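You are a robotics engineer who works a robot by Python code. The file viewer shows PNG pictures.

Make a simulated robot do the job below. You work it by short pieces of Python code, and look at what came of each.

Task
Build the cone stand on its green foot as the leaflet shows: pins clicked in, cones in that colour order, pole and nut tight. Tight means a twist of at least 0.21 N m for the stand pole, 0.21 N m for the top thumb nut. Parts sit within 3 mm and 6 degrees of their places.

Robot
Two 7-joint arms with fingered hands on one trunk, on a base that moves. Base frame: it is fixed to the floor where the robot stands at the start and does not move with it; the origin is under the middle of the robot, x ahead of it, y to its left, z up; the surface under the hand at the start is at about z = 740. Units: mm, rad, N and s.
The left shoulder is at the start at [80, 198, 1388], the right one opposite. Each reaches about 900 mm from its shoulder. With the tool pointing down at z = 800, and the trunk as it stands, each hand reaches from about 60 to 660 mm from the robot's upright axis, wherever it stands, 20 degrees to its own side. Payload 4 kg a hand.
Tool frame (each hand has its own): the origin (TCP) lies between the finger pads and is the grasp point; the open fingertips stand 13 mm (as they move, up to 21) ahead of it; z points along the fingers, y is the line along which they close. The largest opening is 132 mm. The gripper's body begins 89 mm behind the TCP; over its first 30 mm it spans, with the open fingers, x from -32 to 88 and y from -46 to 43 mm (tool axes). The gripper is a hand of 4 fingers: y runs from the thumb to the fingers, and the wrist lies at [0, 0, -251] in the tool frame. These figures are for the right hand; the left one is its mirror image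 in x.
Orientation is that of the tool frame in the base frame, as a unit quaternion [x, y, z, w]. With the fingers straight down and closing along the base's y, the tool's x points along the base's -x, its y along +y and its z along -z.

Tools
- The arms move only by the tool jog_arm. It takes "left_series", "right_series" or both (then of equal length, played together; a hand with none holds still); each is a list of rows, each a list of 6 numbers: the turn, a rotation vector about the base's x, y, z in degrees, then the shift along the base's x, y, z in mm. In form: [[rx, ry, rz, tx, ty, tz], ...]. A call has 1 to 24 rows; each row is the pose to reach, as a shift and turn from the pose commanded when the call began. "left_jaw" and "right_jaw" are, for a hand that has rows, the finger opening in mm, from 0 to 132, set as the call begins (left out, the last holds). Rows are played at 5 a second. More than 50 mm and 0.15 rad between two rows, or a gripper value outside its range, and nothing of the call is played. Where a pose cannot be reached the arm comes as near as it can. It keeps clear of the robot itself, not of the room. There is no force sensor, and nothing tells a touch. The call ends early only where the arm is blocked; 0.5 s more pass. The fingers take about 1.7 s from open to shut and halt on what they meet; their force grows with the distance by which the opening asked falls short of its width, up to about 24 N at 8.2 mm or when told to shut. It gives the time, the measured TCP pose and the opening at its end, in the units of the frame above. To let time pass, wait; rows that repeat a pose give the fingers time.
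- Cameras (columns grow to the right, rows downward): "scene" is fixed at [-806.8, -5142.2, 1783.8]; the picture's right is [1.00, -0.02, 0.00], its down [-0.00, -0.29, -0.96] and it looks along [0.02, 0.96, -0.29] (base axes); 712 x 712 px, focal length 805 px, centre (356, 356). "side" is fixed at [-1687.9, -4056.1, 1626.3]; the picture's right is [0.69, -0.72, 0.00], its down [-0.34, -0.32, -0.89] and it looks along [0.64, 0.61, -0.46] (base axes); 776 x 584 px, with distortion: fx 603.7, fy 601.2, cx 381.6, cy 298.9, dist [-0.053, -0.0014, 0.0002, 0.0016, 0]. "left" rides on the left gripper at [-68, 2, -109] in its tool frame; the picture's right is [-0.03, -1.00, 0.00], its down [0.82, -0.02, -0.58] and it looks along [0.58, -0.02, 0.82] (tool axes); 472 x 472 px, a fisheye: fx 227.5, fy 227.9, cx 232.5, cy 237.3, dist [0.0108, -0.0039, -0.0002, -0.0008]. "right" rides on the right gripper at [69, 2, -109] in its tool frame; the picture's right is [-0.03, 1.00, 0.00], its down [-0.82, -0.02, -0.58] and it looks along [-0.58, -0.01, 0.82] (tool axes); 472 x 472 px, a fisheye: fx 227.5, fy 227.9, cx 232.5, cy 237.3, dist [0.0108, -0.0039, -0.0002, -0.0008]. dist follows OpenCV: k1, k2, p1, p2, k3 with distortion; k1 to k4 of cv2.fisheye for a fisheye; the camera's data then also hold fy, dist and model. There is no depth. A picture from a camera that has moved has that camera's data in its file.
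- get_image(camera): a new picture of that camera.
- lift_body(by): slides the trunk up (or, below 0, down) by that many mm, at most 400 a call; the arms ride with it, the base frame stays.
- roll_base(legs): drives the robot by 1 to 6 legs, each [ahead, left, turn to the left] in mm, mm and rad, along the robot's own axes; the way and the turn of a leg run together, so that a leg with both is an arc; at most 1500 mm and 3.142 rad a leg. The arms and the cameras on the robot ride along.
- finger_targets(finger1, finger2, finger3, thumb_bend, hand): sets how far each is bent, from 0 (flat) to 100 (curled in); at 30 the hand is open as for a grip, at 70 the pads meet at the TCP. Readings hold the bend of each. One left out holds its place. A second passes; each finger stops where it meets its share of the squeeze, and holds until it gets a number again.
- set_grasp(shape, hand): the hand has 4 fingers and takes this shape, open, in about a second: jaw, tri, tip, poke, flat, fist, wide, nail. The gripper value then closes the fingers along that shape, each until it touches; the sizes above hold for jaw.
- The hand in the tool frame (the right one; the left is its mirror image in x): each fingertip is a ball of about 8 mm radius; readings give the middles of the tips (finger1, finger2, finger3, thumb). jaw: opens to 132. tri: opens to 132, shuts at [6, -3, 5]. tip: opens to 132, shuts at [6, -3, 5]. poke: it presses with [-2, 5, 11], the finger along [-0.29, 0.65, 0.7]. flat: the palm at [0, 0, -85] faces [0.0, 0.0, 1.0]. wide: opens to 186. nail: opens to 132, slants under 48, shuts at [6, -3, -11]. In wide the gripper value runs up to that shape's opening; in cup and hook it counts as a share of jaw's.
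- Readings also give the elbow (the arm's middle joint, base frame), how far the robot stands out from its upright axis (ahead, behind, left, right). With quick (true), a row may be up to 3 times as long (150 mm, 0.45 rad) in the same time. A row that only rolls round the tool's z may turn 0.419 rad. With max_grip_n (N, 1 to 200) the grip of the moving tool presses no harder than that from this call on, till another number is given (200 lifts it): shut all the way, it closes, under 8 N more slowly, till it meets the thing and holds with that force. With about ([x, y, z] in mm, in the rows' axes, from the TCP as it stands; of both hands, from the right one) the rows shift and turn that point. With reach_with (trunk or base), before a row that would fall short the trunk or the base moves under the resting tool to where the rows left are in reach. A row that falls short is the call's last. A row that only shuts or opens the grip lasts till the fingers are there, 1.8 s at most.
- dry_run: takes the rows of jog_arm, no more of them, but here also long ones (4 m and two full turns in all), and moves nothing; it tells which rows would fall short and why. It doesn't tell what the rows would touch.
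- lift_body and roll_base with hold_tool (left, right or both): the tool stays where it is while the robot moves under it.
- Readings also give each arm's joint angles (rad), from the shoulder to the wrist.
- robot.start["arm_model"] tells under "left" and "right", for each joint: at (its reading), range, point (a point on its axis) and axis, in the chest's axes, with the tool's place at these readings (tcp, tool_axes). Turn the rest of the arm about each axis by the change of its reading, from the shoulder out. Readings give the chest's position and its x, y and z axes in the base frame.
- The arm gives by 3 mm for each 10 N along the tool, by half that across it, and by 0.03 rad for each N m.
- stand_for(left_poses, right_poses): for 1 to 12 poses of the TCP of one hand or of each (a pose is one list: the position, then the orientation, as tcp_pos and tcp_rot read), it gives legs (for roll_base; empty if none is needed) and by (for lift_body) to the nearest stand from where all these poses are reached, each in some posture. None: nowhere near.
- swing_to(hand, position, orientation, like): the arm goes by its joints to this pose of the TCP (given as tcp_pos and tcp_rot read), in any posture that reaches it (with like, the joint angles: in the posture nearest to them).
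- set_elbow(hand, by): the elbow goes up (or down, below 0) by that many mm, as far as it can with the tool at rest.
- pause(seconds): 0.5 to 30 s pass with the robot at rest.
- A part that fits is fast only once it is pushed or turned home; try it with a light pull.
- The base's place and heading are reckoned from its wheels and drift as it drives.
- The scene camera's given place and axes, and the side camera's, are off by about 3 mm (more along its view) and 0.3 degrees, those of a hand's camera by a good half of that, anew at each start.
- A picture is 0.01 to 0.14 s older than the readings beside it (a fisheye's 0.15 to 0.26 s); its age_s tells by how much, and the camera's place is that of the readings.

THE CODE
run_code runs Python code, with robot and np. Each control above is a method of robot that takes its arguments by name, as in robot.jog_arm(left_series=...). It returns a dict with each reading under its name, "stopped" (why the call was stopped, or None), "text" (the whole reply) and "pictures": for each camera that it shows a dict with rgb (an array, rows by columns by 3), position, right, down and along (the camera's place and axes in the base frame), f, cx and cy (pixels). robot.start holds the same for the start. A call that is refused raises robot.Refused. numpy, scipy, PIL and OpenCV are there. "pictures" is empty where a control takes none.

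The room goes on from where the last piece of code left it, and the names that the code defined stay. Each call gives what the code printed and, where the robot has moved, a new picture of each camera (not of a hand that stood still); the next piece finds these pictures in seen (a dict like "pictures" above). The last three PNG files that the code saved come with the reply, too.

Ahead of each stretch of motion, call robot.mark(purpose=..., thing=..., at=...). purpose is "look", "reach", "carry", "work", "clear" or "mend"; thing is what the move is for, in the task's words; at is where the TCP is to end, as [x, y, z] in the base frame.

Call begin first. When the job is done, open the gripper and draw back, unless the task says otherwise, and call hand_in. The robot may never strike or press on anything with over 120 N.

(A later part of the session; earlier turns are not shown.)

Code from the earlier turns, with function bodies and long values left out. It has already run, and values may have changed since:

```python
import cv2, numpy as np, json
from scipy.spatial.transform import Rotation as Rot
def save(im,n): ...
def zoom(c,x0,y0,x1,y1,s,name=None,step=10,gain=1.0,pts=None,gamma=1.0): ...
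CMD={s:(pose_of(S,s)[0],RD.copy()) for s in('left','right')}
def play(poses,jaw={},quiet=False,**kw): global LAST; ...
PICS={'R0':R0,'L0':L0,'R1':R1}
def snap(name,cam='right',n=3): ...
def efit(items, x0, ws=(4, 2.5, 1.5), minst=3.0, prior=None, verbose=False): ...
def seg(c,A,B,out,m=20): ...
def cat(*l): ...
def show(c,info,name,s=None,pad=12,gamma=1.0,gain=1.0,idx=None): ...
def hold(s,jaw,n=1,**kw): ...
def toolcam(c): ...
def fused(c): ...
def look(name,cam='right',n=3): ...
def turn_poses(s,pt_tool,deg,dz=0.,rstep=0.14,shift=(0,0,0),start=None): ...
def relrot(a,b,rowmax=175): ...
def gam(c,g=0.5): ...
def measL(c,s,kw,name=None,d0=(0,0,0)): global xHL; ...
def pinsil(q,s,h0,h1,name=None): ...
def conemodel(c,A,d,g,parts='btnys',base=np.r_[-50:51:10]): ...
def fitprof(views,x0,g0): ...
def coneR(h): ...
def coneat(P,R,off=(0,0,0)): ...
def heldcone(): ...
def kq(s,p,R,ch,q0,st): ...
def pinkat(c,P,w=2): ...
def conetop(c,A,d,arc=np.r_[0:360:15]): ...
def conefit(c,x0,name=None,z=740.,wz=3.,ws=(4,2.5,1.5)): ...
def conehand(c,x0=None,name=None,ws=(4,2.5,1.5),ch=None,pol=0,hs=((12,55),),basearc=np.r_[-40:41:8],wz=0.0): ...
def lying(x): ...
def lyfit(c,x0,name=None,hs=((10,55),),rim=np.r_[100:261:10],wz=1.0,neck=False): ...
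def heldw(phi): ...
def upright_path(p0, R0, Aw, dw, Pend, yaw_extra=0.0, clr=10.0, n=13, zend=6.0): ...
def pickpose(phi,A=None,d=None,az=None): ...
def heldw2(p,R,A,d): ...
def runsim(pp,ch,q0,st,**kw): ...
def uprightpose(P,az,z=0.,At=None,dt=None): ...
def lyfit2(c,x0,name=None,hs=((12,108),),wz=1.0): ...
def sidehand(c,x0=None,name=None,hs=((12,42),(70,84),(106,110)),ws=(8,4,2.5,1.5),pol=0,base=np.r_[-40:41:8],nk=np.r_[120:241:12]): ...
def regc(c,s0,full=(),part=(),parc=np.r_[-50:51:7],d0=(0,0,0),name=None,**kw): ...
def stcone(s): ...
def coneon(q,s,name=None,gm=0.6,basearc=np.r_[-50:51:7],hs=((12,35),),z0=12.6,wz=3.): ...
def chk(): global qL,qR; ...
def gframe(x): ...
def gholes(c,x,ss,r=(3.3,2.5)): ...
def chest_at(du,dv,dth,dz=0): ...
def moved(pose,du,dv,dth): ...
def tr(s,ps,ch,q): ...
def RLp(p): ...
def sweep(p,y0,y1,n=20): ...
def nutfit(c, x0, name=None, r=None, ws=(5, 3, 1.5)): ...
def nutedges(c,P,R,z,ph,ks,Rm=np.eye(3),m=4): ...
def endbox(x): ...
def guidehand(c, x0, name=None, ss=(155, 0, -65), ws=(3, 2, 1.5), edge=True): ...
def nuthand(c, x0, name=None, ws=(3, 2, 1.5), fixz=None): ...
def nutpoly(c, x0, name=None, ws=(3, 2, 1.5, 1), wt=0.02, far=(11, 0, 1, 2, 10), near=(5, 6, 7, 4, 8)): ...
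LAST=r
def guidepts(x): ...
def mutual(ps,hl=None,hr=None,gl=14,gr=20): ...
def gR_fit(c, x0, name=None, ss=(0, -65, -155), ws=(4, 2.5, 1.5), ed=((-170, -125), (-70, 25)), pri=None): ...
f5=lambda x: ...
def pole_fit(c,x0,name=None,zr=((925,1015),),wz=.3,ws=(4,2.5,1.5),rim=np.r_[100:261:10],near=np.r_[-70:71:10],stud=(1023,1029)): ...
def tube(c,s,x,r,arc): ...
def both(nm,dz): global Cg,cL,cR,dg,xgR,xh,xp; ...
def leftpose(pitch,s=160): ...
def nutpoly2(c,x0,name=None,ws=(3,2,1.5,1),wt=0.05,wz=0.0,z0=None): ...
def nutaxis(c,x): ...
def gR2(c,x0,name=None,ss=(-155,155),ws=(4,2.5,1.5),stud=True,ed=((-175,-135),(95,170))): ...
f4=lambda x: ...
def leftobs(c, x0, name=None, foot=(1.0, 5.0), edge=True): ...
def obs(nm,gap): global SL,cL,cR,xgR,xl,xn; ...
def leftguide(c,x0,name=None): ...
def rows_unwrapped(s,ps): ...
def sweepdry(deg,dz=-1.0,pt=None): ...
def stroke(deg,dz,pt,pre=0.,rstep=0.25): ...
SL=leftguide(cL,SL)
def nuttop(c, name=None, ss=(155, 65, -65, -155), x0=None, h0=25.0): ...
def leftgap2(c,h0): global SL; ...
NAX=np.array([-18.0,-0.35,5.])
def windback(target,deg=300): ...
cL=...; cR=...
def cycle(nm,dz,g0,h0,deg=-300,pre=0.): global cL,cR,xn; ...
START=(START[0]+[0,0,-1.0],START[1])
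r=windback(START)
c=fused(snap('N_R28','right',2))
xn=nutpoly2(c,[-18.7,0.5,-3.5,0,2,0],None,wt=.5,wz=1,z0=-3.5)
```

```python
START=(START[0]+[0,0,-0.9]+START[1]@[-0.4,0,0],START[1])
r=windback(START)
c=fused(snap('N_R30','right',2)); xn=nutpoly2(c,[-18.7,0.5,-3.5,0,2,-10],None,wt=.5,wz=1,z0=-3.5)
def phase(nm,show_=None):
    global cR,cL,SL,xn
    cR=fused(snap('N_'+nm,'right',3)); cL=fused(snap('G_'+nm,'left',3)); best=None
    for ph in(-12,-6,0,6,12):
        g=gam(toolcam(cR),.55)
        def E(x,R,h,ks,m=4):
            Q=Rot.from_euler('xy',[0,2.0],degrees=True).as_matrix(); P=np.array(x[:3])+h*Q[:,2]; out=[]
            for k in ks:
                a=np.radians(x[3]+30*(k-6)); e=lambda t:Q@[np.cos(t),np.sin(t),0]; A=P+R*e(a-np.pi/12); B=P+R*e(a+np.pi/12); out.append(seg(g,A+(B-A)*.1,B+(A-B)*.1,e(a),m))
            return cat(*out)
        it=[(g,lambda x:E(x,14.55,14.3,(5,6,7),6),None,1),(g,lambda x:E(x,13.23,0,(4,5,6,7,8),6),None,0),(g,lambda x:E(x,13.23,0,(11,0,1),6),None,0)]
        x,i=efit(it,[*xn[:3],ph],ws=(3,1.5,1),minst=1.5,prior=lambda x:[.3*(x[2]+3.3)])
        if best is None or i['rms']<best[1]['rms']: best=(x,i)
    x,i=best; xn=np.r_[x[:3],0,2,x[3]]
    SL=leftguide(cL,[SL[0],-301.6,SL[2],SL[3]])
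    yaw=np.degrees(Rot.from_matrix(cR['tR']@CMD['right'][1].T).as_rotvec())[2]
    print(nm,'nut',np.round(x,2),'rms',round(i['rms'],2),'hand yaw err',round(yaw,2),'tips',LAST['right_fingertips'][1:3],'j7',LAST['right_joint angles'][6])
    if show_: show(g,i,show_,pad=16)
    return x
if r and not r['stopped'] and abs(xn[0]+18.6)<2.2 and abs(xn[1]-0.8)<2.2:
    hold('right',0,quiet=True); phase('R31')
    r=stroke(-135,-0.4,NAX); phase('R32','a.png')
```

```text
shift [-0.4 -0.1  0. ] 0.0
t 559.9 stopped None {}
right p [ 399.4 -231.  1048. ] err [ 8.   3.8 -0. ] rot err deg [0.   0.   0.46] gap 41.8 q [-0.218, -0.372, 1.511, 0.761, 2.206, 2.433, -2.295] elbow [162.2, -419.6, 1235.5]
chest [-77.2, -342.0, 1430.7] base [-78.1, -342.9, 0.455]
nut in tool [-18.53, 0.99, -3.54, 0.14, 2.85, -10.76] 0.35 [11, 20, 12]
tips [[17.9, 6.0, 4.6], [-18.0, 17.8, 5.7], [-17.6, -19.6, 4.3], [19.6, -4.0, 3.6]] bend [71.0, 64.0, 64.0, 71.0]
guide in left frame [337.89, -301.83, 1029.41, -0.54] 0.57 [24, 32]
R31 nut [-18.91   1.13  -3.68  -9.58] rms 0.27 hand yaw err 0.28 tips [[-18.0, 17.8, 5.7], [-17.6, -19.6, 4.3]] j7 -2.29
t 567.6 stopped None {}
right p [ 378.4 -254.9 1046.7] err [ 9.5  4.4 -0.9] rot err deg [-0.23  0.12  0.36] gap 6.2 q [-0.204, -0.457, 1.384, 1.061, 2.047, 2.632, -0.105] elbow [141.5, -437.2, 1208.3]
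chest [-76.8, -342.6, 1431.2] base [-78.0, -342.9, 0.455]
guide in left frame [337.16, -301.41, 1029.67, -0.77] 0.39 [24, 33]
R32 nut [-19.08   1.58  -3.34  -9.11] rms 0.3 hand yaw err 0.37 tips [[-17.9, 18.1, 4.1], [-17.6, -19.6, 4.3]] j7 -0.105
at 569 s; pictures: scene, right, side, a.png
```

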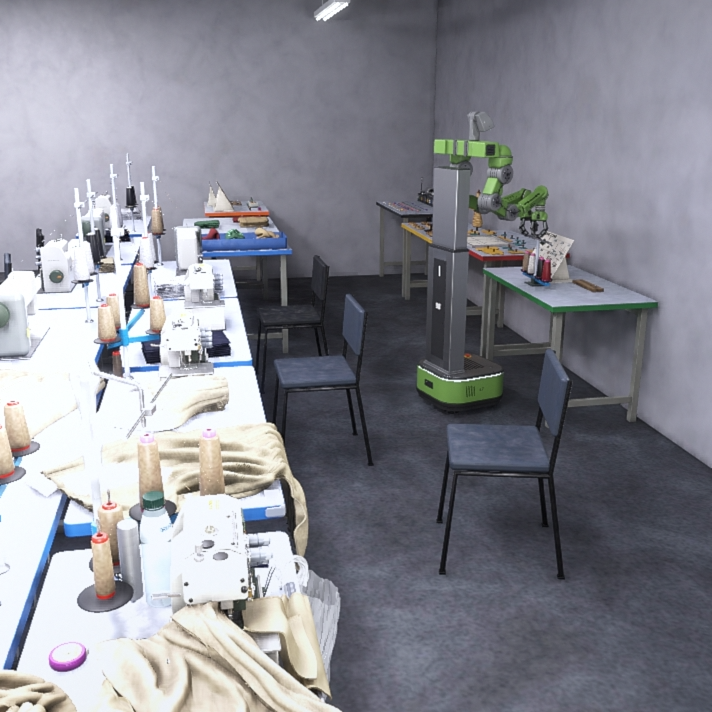

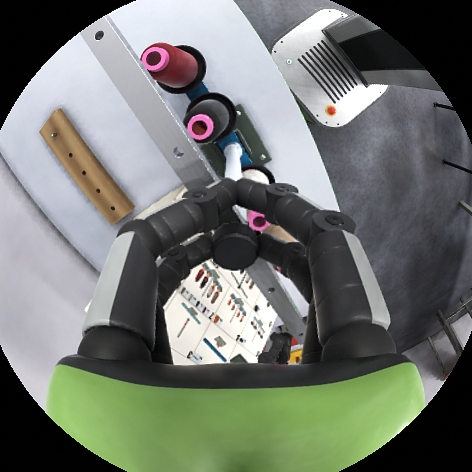

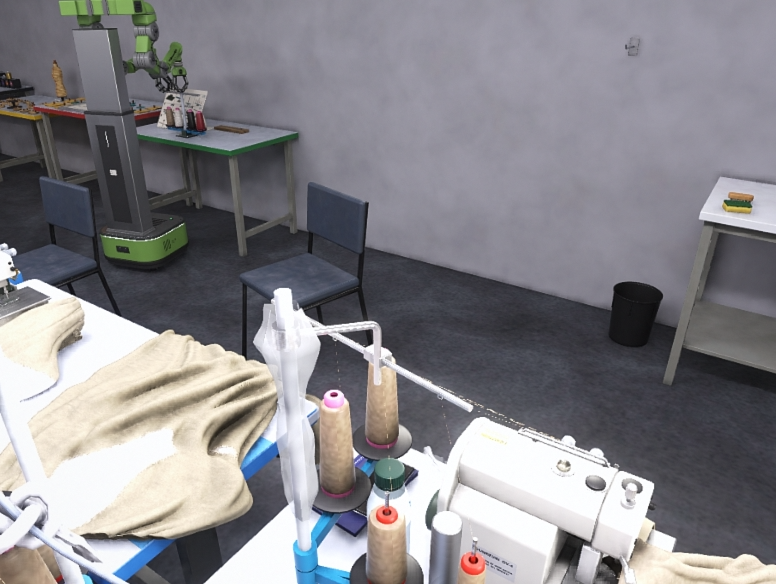

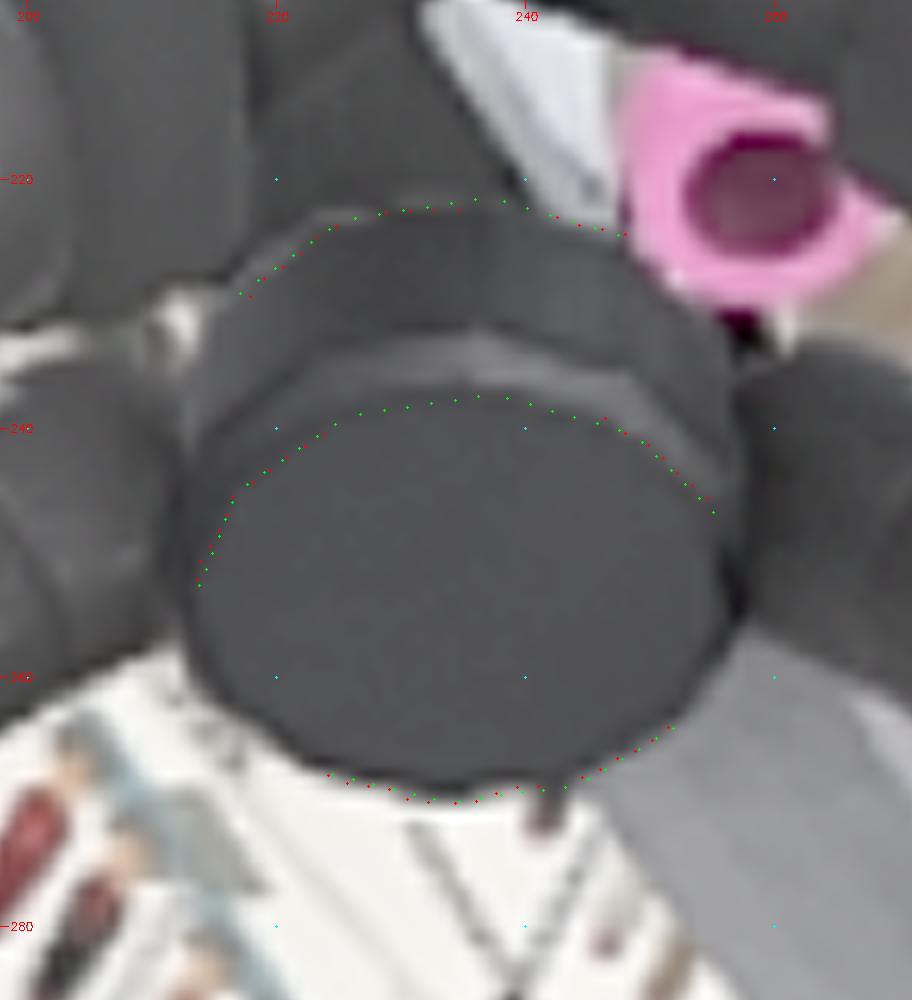

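```python
p0=xn[5]
r=stroke(-75,-0.2,NAX,rstep=0.2); x=phase('R33','a.png')
if abs(x[3]-p0)<3 and abs(SL[3]+0.75)<0.6:
    p0=x[3]; r=stroke(-45,-0.12,NAX,rstep=0.16); x=phase('R34','a.png')
```

```text
t 572.6 stopped None {}
right p [ 365.2 -237.8 1046.9] err [ 8.1  3.  -0.5] rot err deg [0.36 0.33 0.56] gap 6.2 q [-0.255, -0.442, 1.375, 1.058, 2.051, 2.642, 1.248] elbow [141.9, -433.0, 1207.9]
chest [-78.1, -342.6, 1430.4] base [-78.1, -342.9, 0.455]
guide in left frame [337.42, -301.53, 1029.57, -0.72] 0.53 [24, 38]
R33 nut [-18.33   0.67  -4.17  -9.02] rms 0.29 hand yaw err 0.57 tips [[-17.9, 18.1, 4.1], [-17.6, -19.6, 4.3]] j7 1.248
t 577.2 stopped None {}
right p [ 372.  -225.9 1045.8] err [ 8.5  2.7 -1.5] rot err deg [0.56 0.12 0.48] gap 6.2 q [-0.269, -0.372, 1.318, 1.044, 2.063, 2.628, 2.058] elbow [149.7, -422.1, 1208.8]
chest [-77.2, -341.7, 1433.3] base [-78.1, -342.9, 0.455]
guide in left frame [339.55, -303.68, 1028.05, -0.2] 0.48 [22, 27]
R34 nut [-19.19   1.01  -3.35  -9.93] rms 0.34 hand yaw err 0.51 tips [[-17.9, 18.1, 4.1], [-17.6, -19.6, 4.3]] j7 2.058
at 578 s; pictures: scene, right, side, a.png
```

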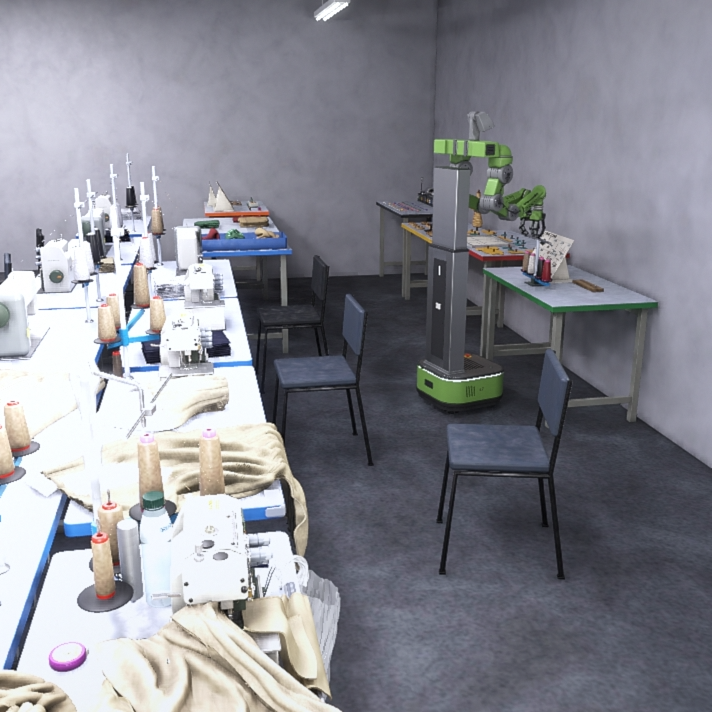

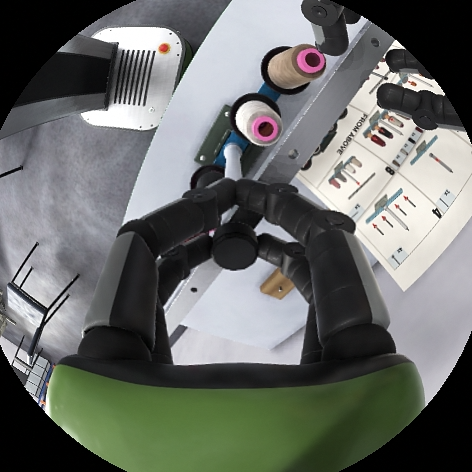

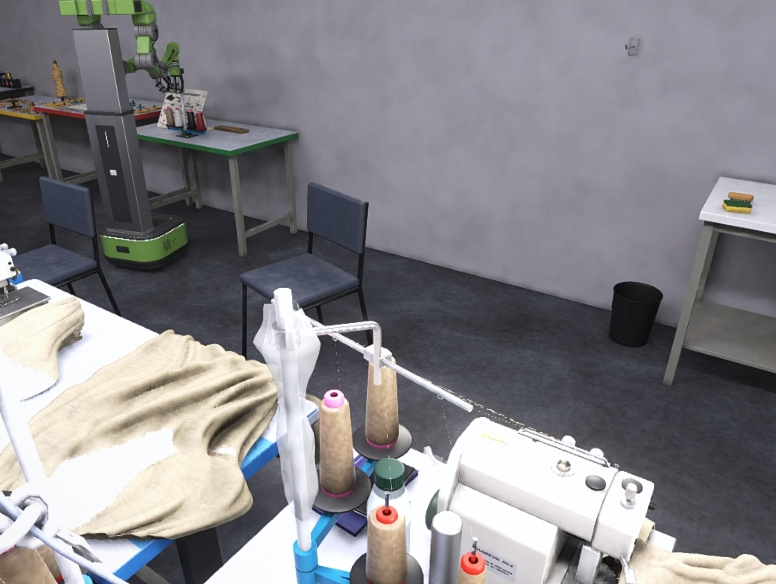

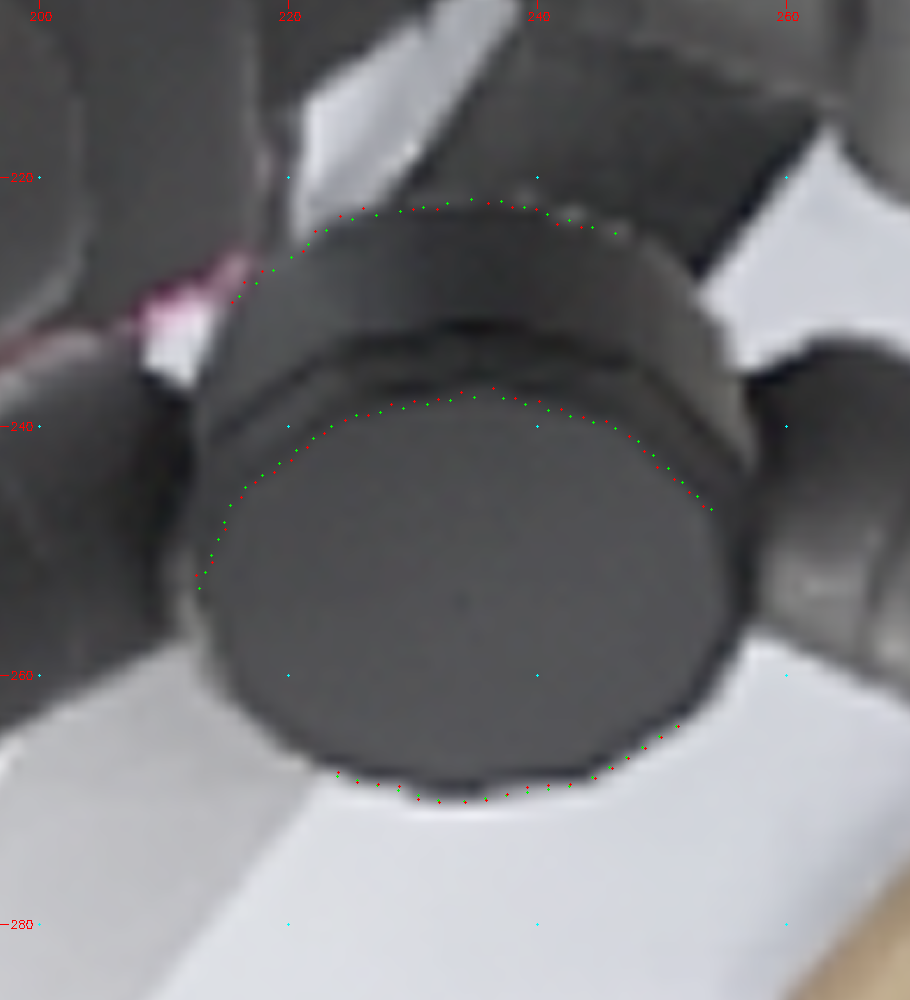

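```python
xg=gR2(cR,[336.8,-302,1029.5,-0.8,0],None,stud=False,ss=(155,65,-65))
SL=np.array([337.4,-301.6,1029.6,-0.72]); save(np.hstack([zoom(PICS[k],190,150,290,320,5,step=20,gamma=.8) for k in('G_R33','G_R34')]),'b.png')
if abs(xg[3]+0.75)<0.6 and abs(xg[4])<0.5:
    r=stroke(-45,-0.12,NAX,rstep=0.16); x=phase('R35','a.png')
```

```text
guide [337.27, -300.85, 1028.6, -1.17, -0.08] 0.31 [32]
t 581.8 stopped None {}
right p [ 383.7 -221.5 1047.2] err [7. 3. 0.] rot err deg [ 0.15 -0.33  0.35] gap 6.2 q [-0.262, -0.267, 1.183, 1.112, 1.976, 2.717, 2.754] elbow [161.0, -414.8, 1195.9]
chest [-76.6, -342.0, 1431.9] base [-78.1, -342.9, 0.455]
guide in left frame [339.75, -301.49, 1029.55, 0.39] 0.69 [15, 30]
R35 nut [-19.5    0.73  -2.95  17.17] rms 0.25 hand yaw err 0.5 tips [[-17.7, 18.2, 5.5], [-17.6, -19.6, 4.3]] j7 2.754
at 583 s; pictures: scene, right, side, b.png, a.png
```

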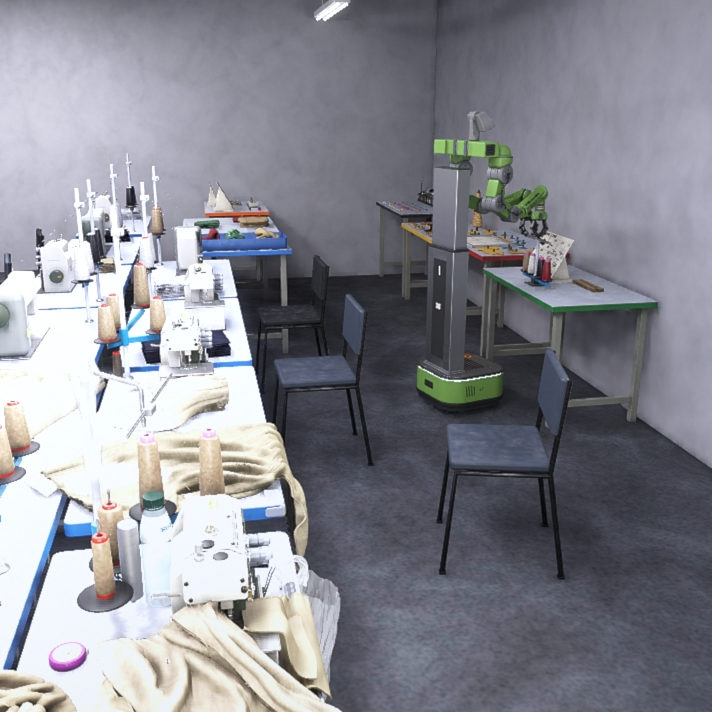

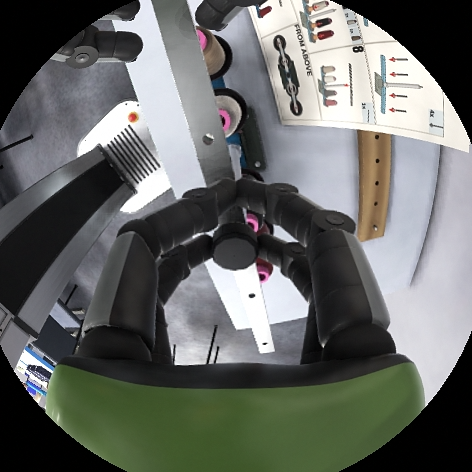

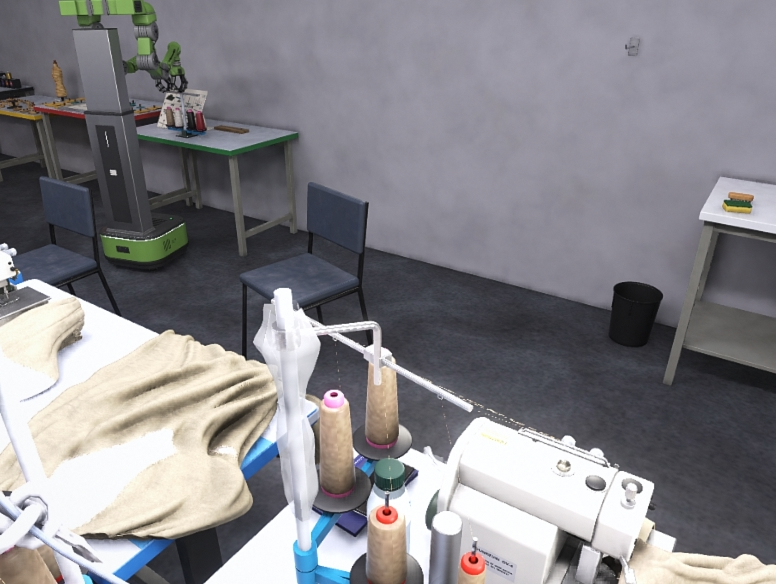

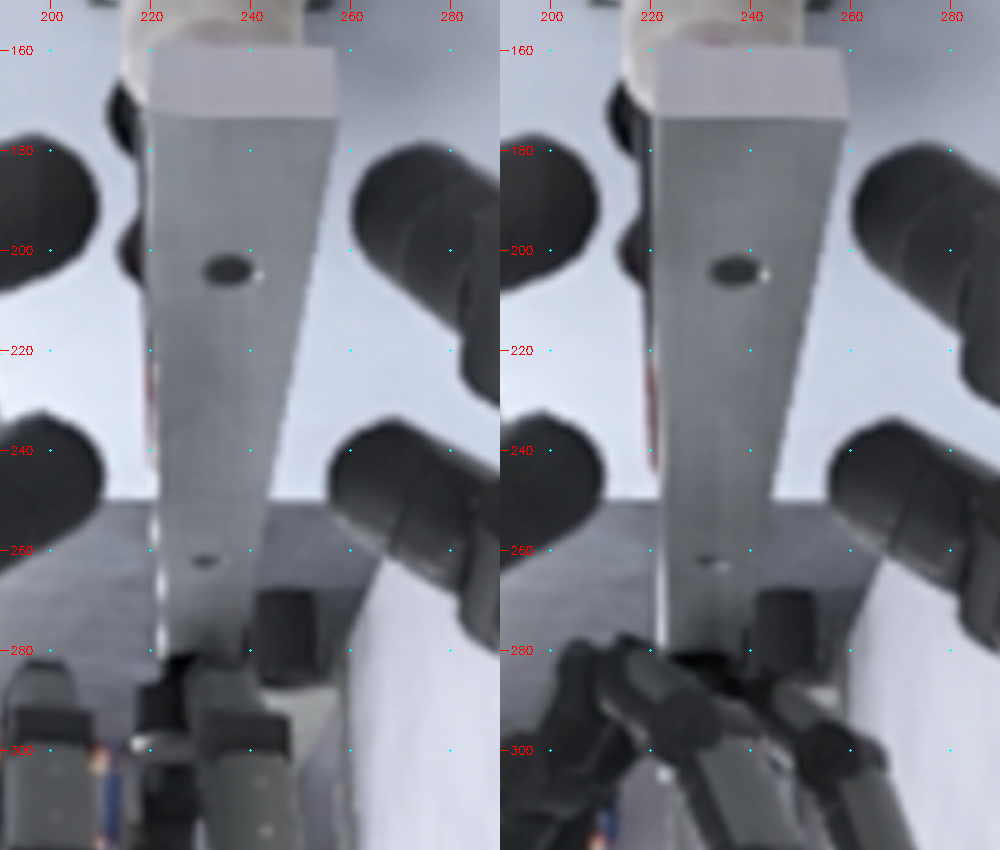

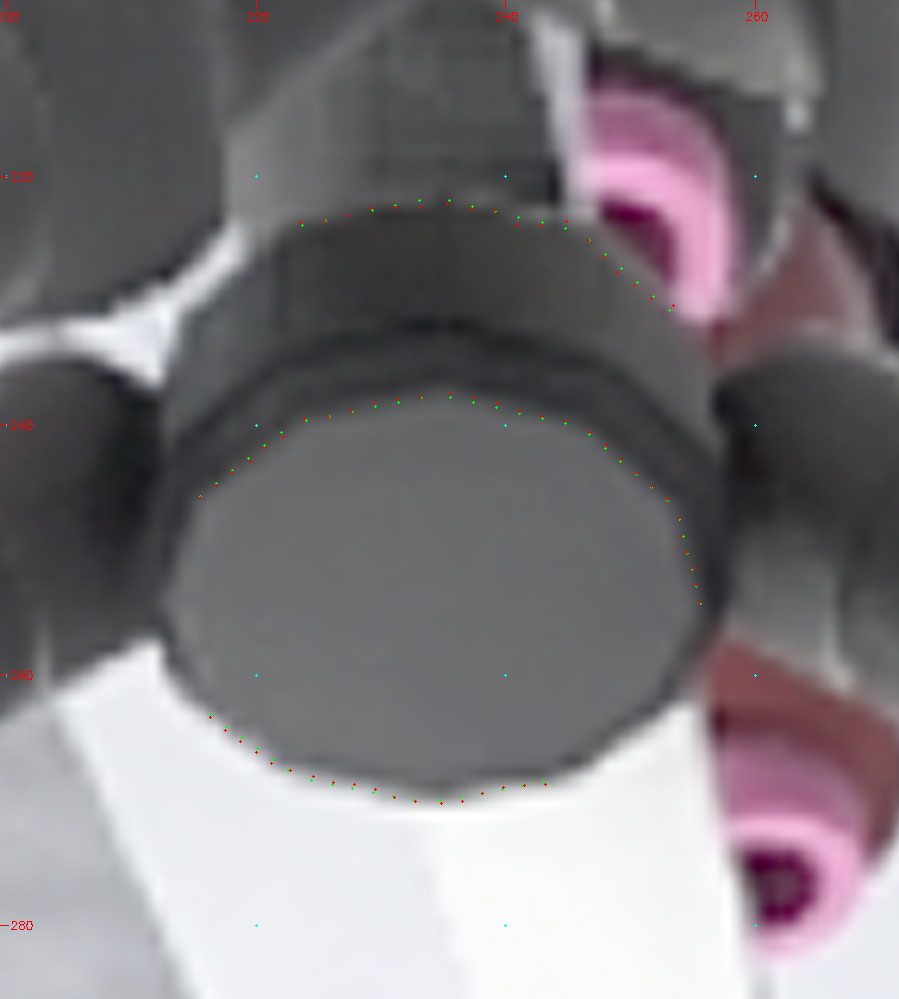

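```python
ca=look('N_R35b','right',4); qa=LAST['right_joint angles']; cla=fused(snap('G_R35b','left',3))
r=play({'right':[CMD['right']]},jaw={'right':42},quiet=True)
cR=look('N_R36','right',4); cL=fused(snap('G_R36','left',4)); print(qa,LAST['right_joint angles'])
print('spring-back',relrot(ca,cR))
h=nuttop(cR,'a.png',x0=[336.8,-302,1029.3,-1.4,0],h0=22); x=phase('R36c')
save(np.hstack([zoom(c,190,150,290,320,5,step=20,gamma=.8) for c in(cla,cL)]),'b.png')
```

```text
[-0.26, -0.267, 1.182, 1.114, 1.977, 2.716, 2.752] [-0.26, -0.267, 1.183, 1.114, 1.974, 2.717, 2.754]
spring-back (array([-0.05, -0.08, -0.3 ,  0.16,  0.06,  0.26]), 197, 0.11)
guide [336.56, -302.94, 1028.65, -1.29, -0.23] 0.33 [35]
nut in tool [-19.06, 0.76, -3.08, 0.36, 1.93, -7.42] 0.33 [11, 20, 12]
NUT TOP over guide 22.21 res [ 0.23 -0.  ] guide yaw -1.29 phase -7.4
guide in left frame [336.95, -301.51, 1029.65, -1.51] 0.42 [23, 32]
R36c nut [-19.41   0.61  -2.61  17.35] rms 0.26 hand yaw err 0.42 tips [[-18.2, 28.8, 4.7], [-18.6, -28.9, 5.4]] j7 2.754
at 588 s; pictures: scene, right, side, a.png, b.png
```

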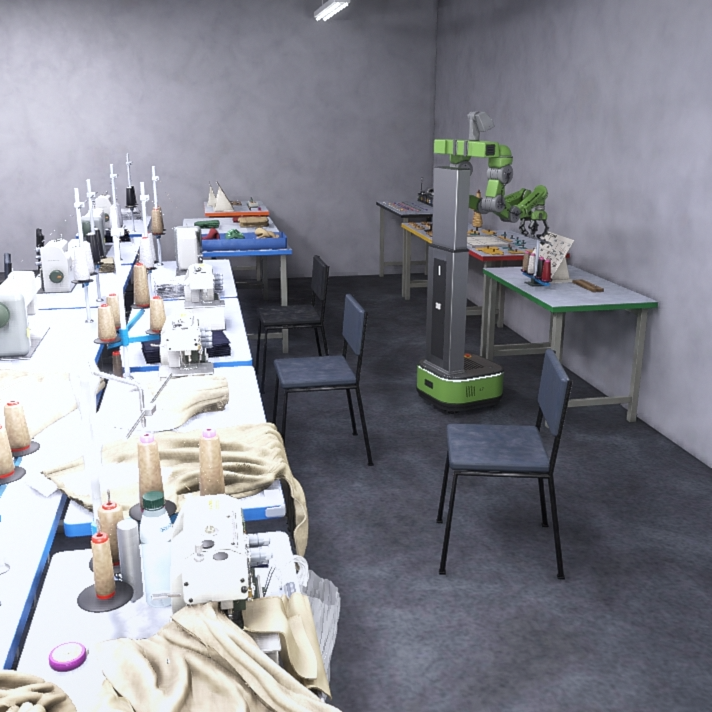

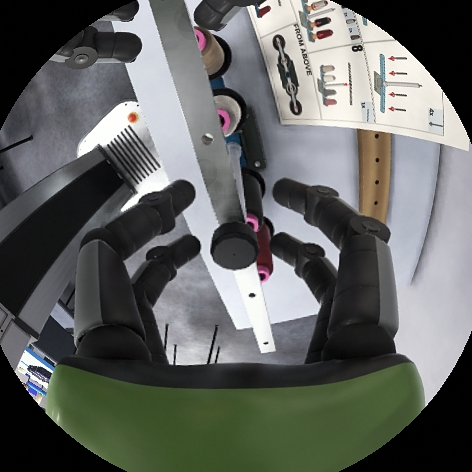

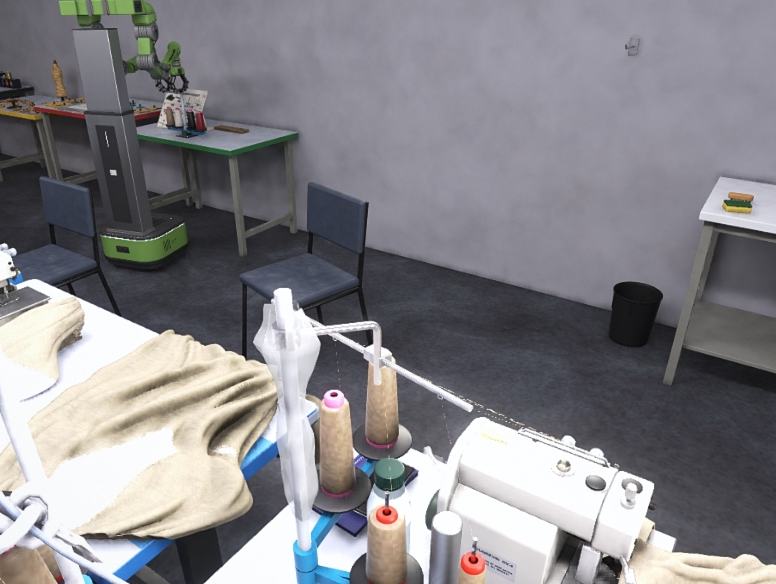

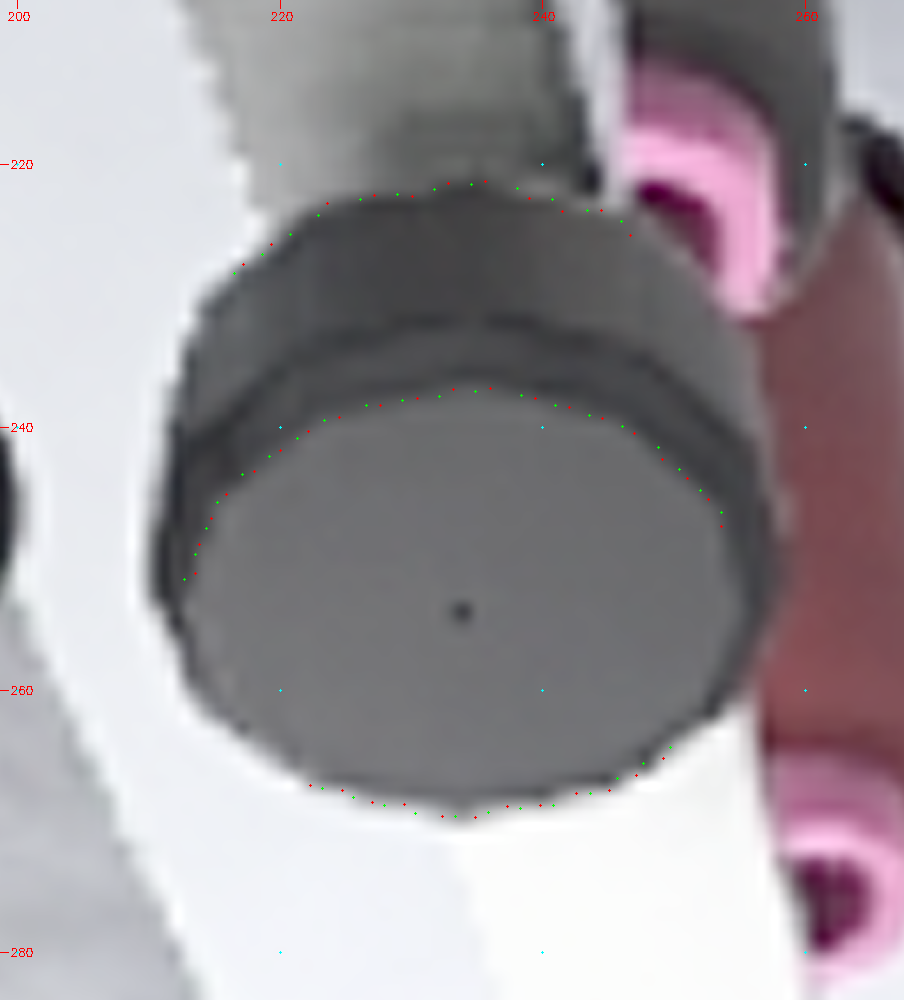

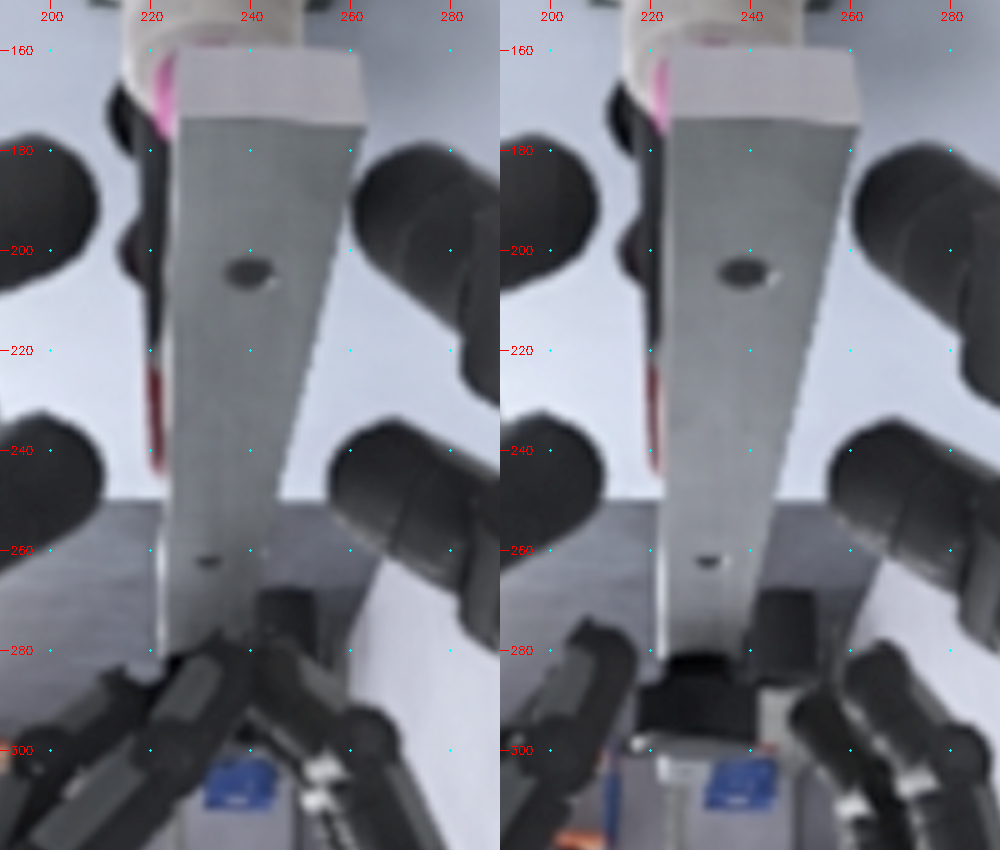

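```python
ps=turn_poses('right',NAX,133,rstep=0.27,shift=CMD['right'][1]@np.array([0,0,0.]))
t=robot.dry_run(right_series=rows_unwrapped('right',ps))['text']; print(t[:30])
r=play({'right':ps},quick=True); xn[5]=0; x=phase('R37')
if abs(x[0]+18.6)<1.8 and abs(x[1]-0.8)<2.2:
    hold('right',0,quiet=True); x=phase('R38')
    r=stroke(-25,-0.07,NAX,rstep=0.12); x=phase('R39','a.png')
    save(np.hstack([zoom(PICS[k],190,150,290,320,5,step=20,gamma=.8) for k in('G_R38','G_R39')]),'b.png')
```

```text
every row is in reach
right fi
t 590.3 stopped None {}
right p [ 369.3 -250.  1047.3] err [8.4 3.5 0.1] rot err deg [0.17 0.55 0.52] gap 43.1 q [-0.223, -0.531, 1.524, 0.944, 2.149, 2.52, 0.56] elbow [137.2, -437.8, 1227.0]
chest [-76.7, -341.7, 1429.7] base [-78.0, -342.9, 0.455]
guide in left frame [339.12, -302.58, 1029.02, -0.73] 0.43 [20, 36]
R37 nut [-18.27   0.28  -4.23  -6.02] rms 0.4 hand yaw err 0.6 tips [[-18.2, 28.8, 4.7], [-18.6, -28.9, 5.4]] j7 0.56
tips [[18.0, 4.9, 3.9], [-18.4, 18.1, 5.2], [-17.7, -19.0, 4.3], [19.5, -4.0, 3.1]] bend [71.0, 64.0, 64.0, 72.0]
guide in left frame [339.01, -302.71, 1028.61, -0.73] 0.46 [22, 33]
R38 nut [-18.4    0.29  -4.62   1.08] rms 0.28 hand yaw err 0.53 tips [[-18.4, 18.1, 5.2], [-17.7, -19.0, 4.3]] j7 0.564
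t 599.7 stopped None {}
right p [ 366.  -242.6 1046.2] err [ 8.5  3.8 -0.9] rot err deg [-0.17  0.44  0.7 ] gap 8.4 q [-0.246, -0.475, 1.426, 1.019, 2.077, 2.604, 0.946] elbow [139.4, -434.0, 1212.0]
chest [-77.1, -341.5, 1429.5] base [-78.1, -342.9, 0.455]
guide in left frame [338.75, -302.48, 1028.68, -1.82] 0.41 [19, 33]
R39 nut [-18.37   0.39  -4.69  -0.42] rms 0.29 hand yaw err 0.81 tips [[-18.4, 18.1, 5.2], [-17.7, -19.0, 4.3]] j7 0.946
at 601 s; pictures: scene, right, side, a.png, b.png
```

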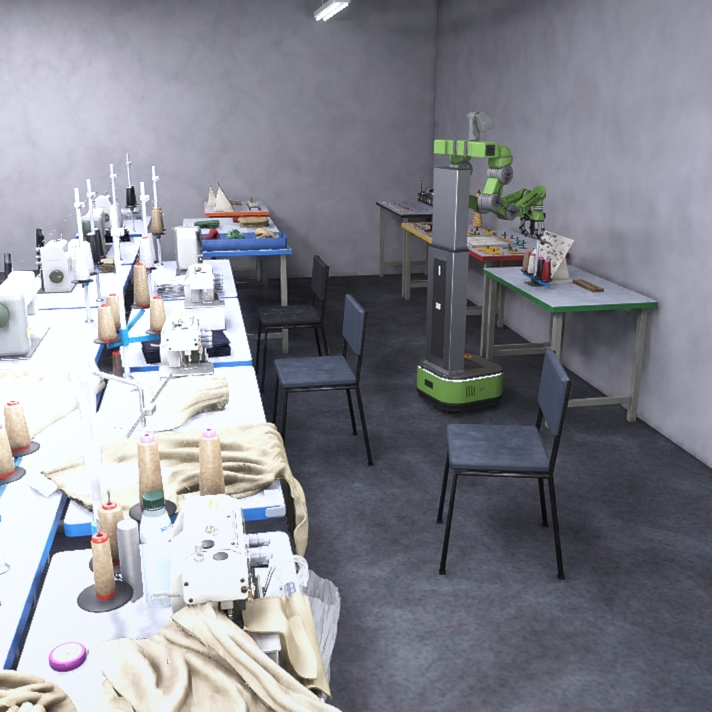

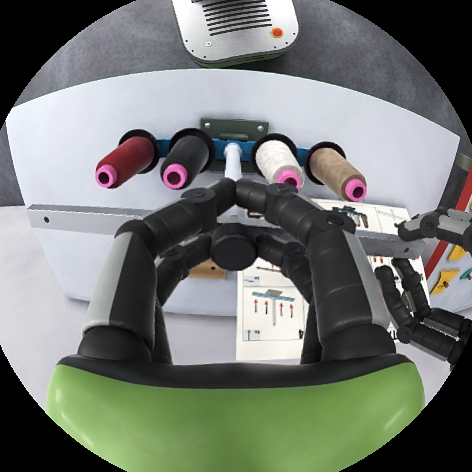

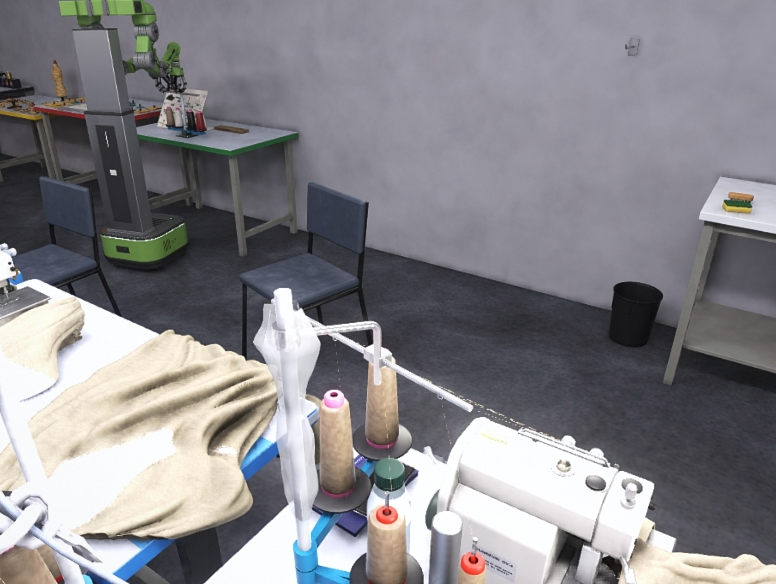

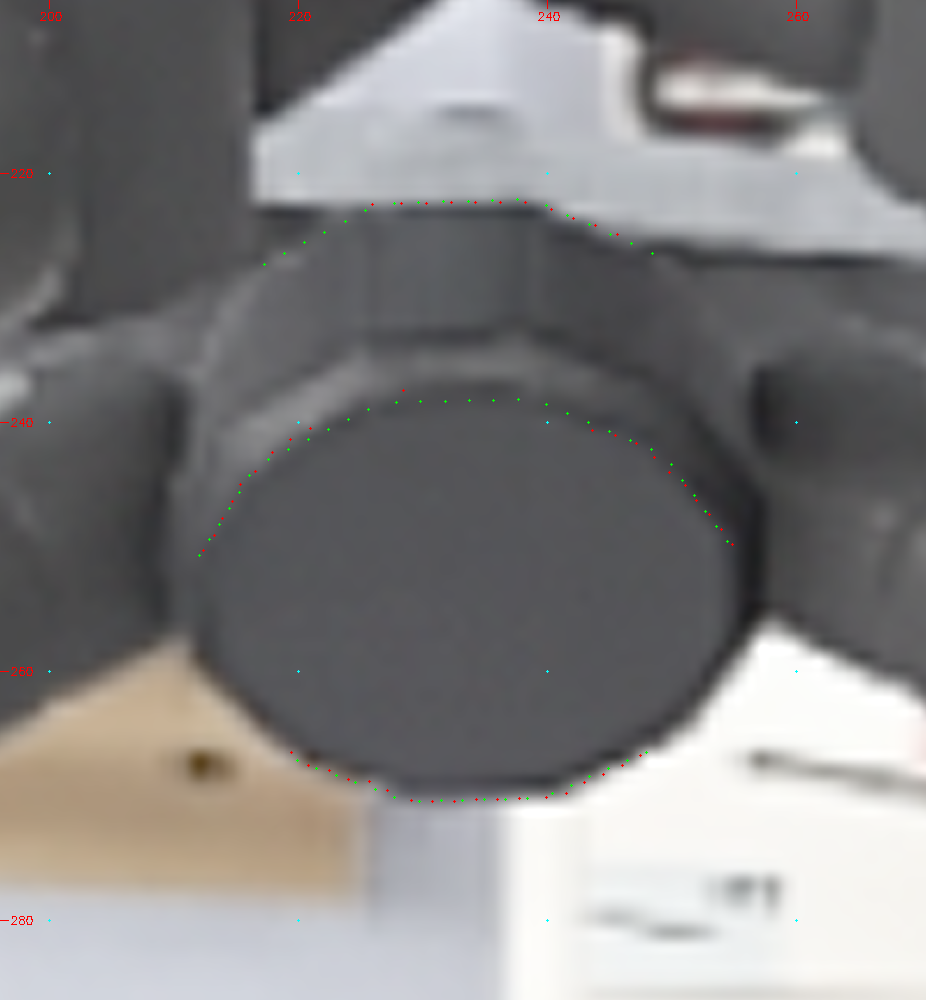

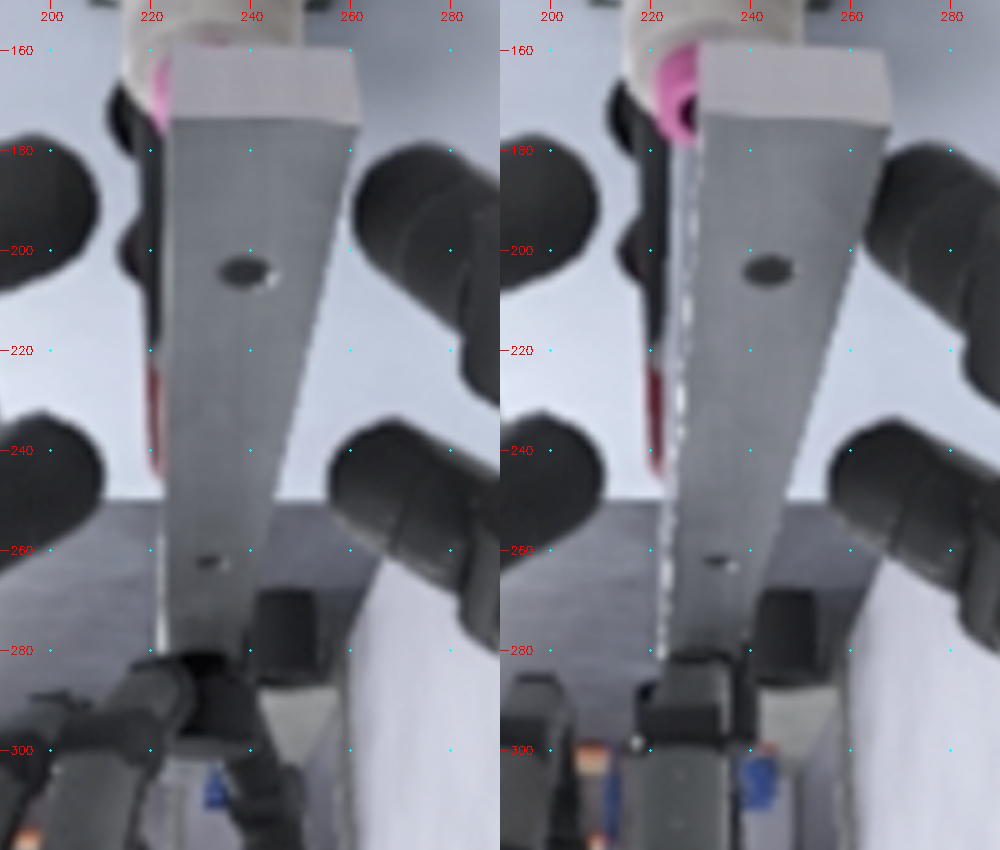

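```python
r=stroke(-25,-0.07,NAX,rstep=0.12); SL=np.array([337.2,-301.6,1029.5,-2.4]); x=phase('R40','a.png')
save(np.hstack([zoom(PICS[k],190,150,290,320,5,step=20,gamma=.8) for k in('G_R39','G_R40')]),'b.png'); print(LAST['left_fingertips'])
```

```text
t 604.1 stopped None {}
right p [ 366.2 -234.1 1046.4] err [ 8.7  4.5 -0.7] rot err deg [-0.08  0.35  1.13] gap 8.1 q [-0.264, -0.435, 1.382, 1.04, 2.046, 2.644, 1.363] elbow [139.2, -426.7, 1209.2]
chest [-77.3, -341.4, 1428.6] base [-78.0, -342.9, 0.455]
guide in left frame [339.46, -301.8, 1029.14, -1.68] 0.51 [14, 20]
R40 nut [-18.59   0.19  -4.61  -7.7 ] rms 0.31 hand yaw err 1.2 tips [[-18.4, 18.1, 5.2], [-17.4, -20.4, 5.3]] j7 1.363
[[-18.5, 21.5, 5.7], [18.3, 21.4, 5.1], [18.3, -22.2, 4.9], [-18.1, -22.7, 6.3]]
at 605 s; pictures: scene, right, side, a.png, b.png
```

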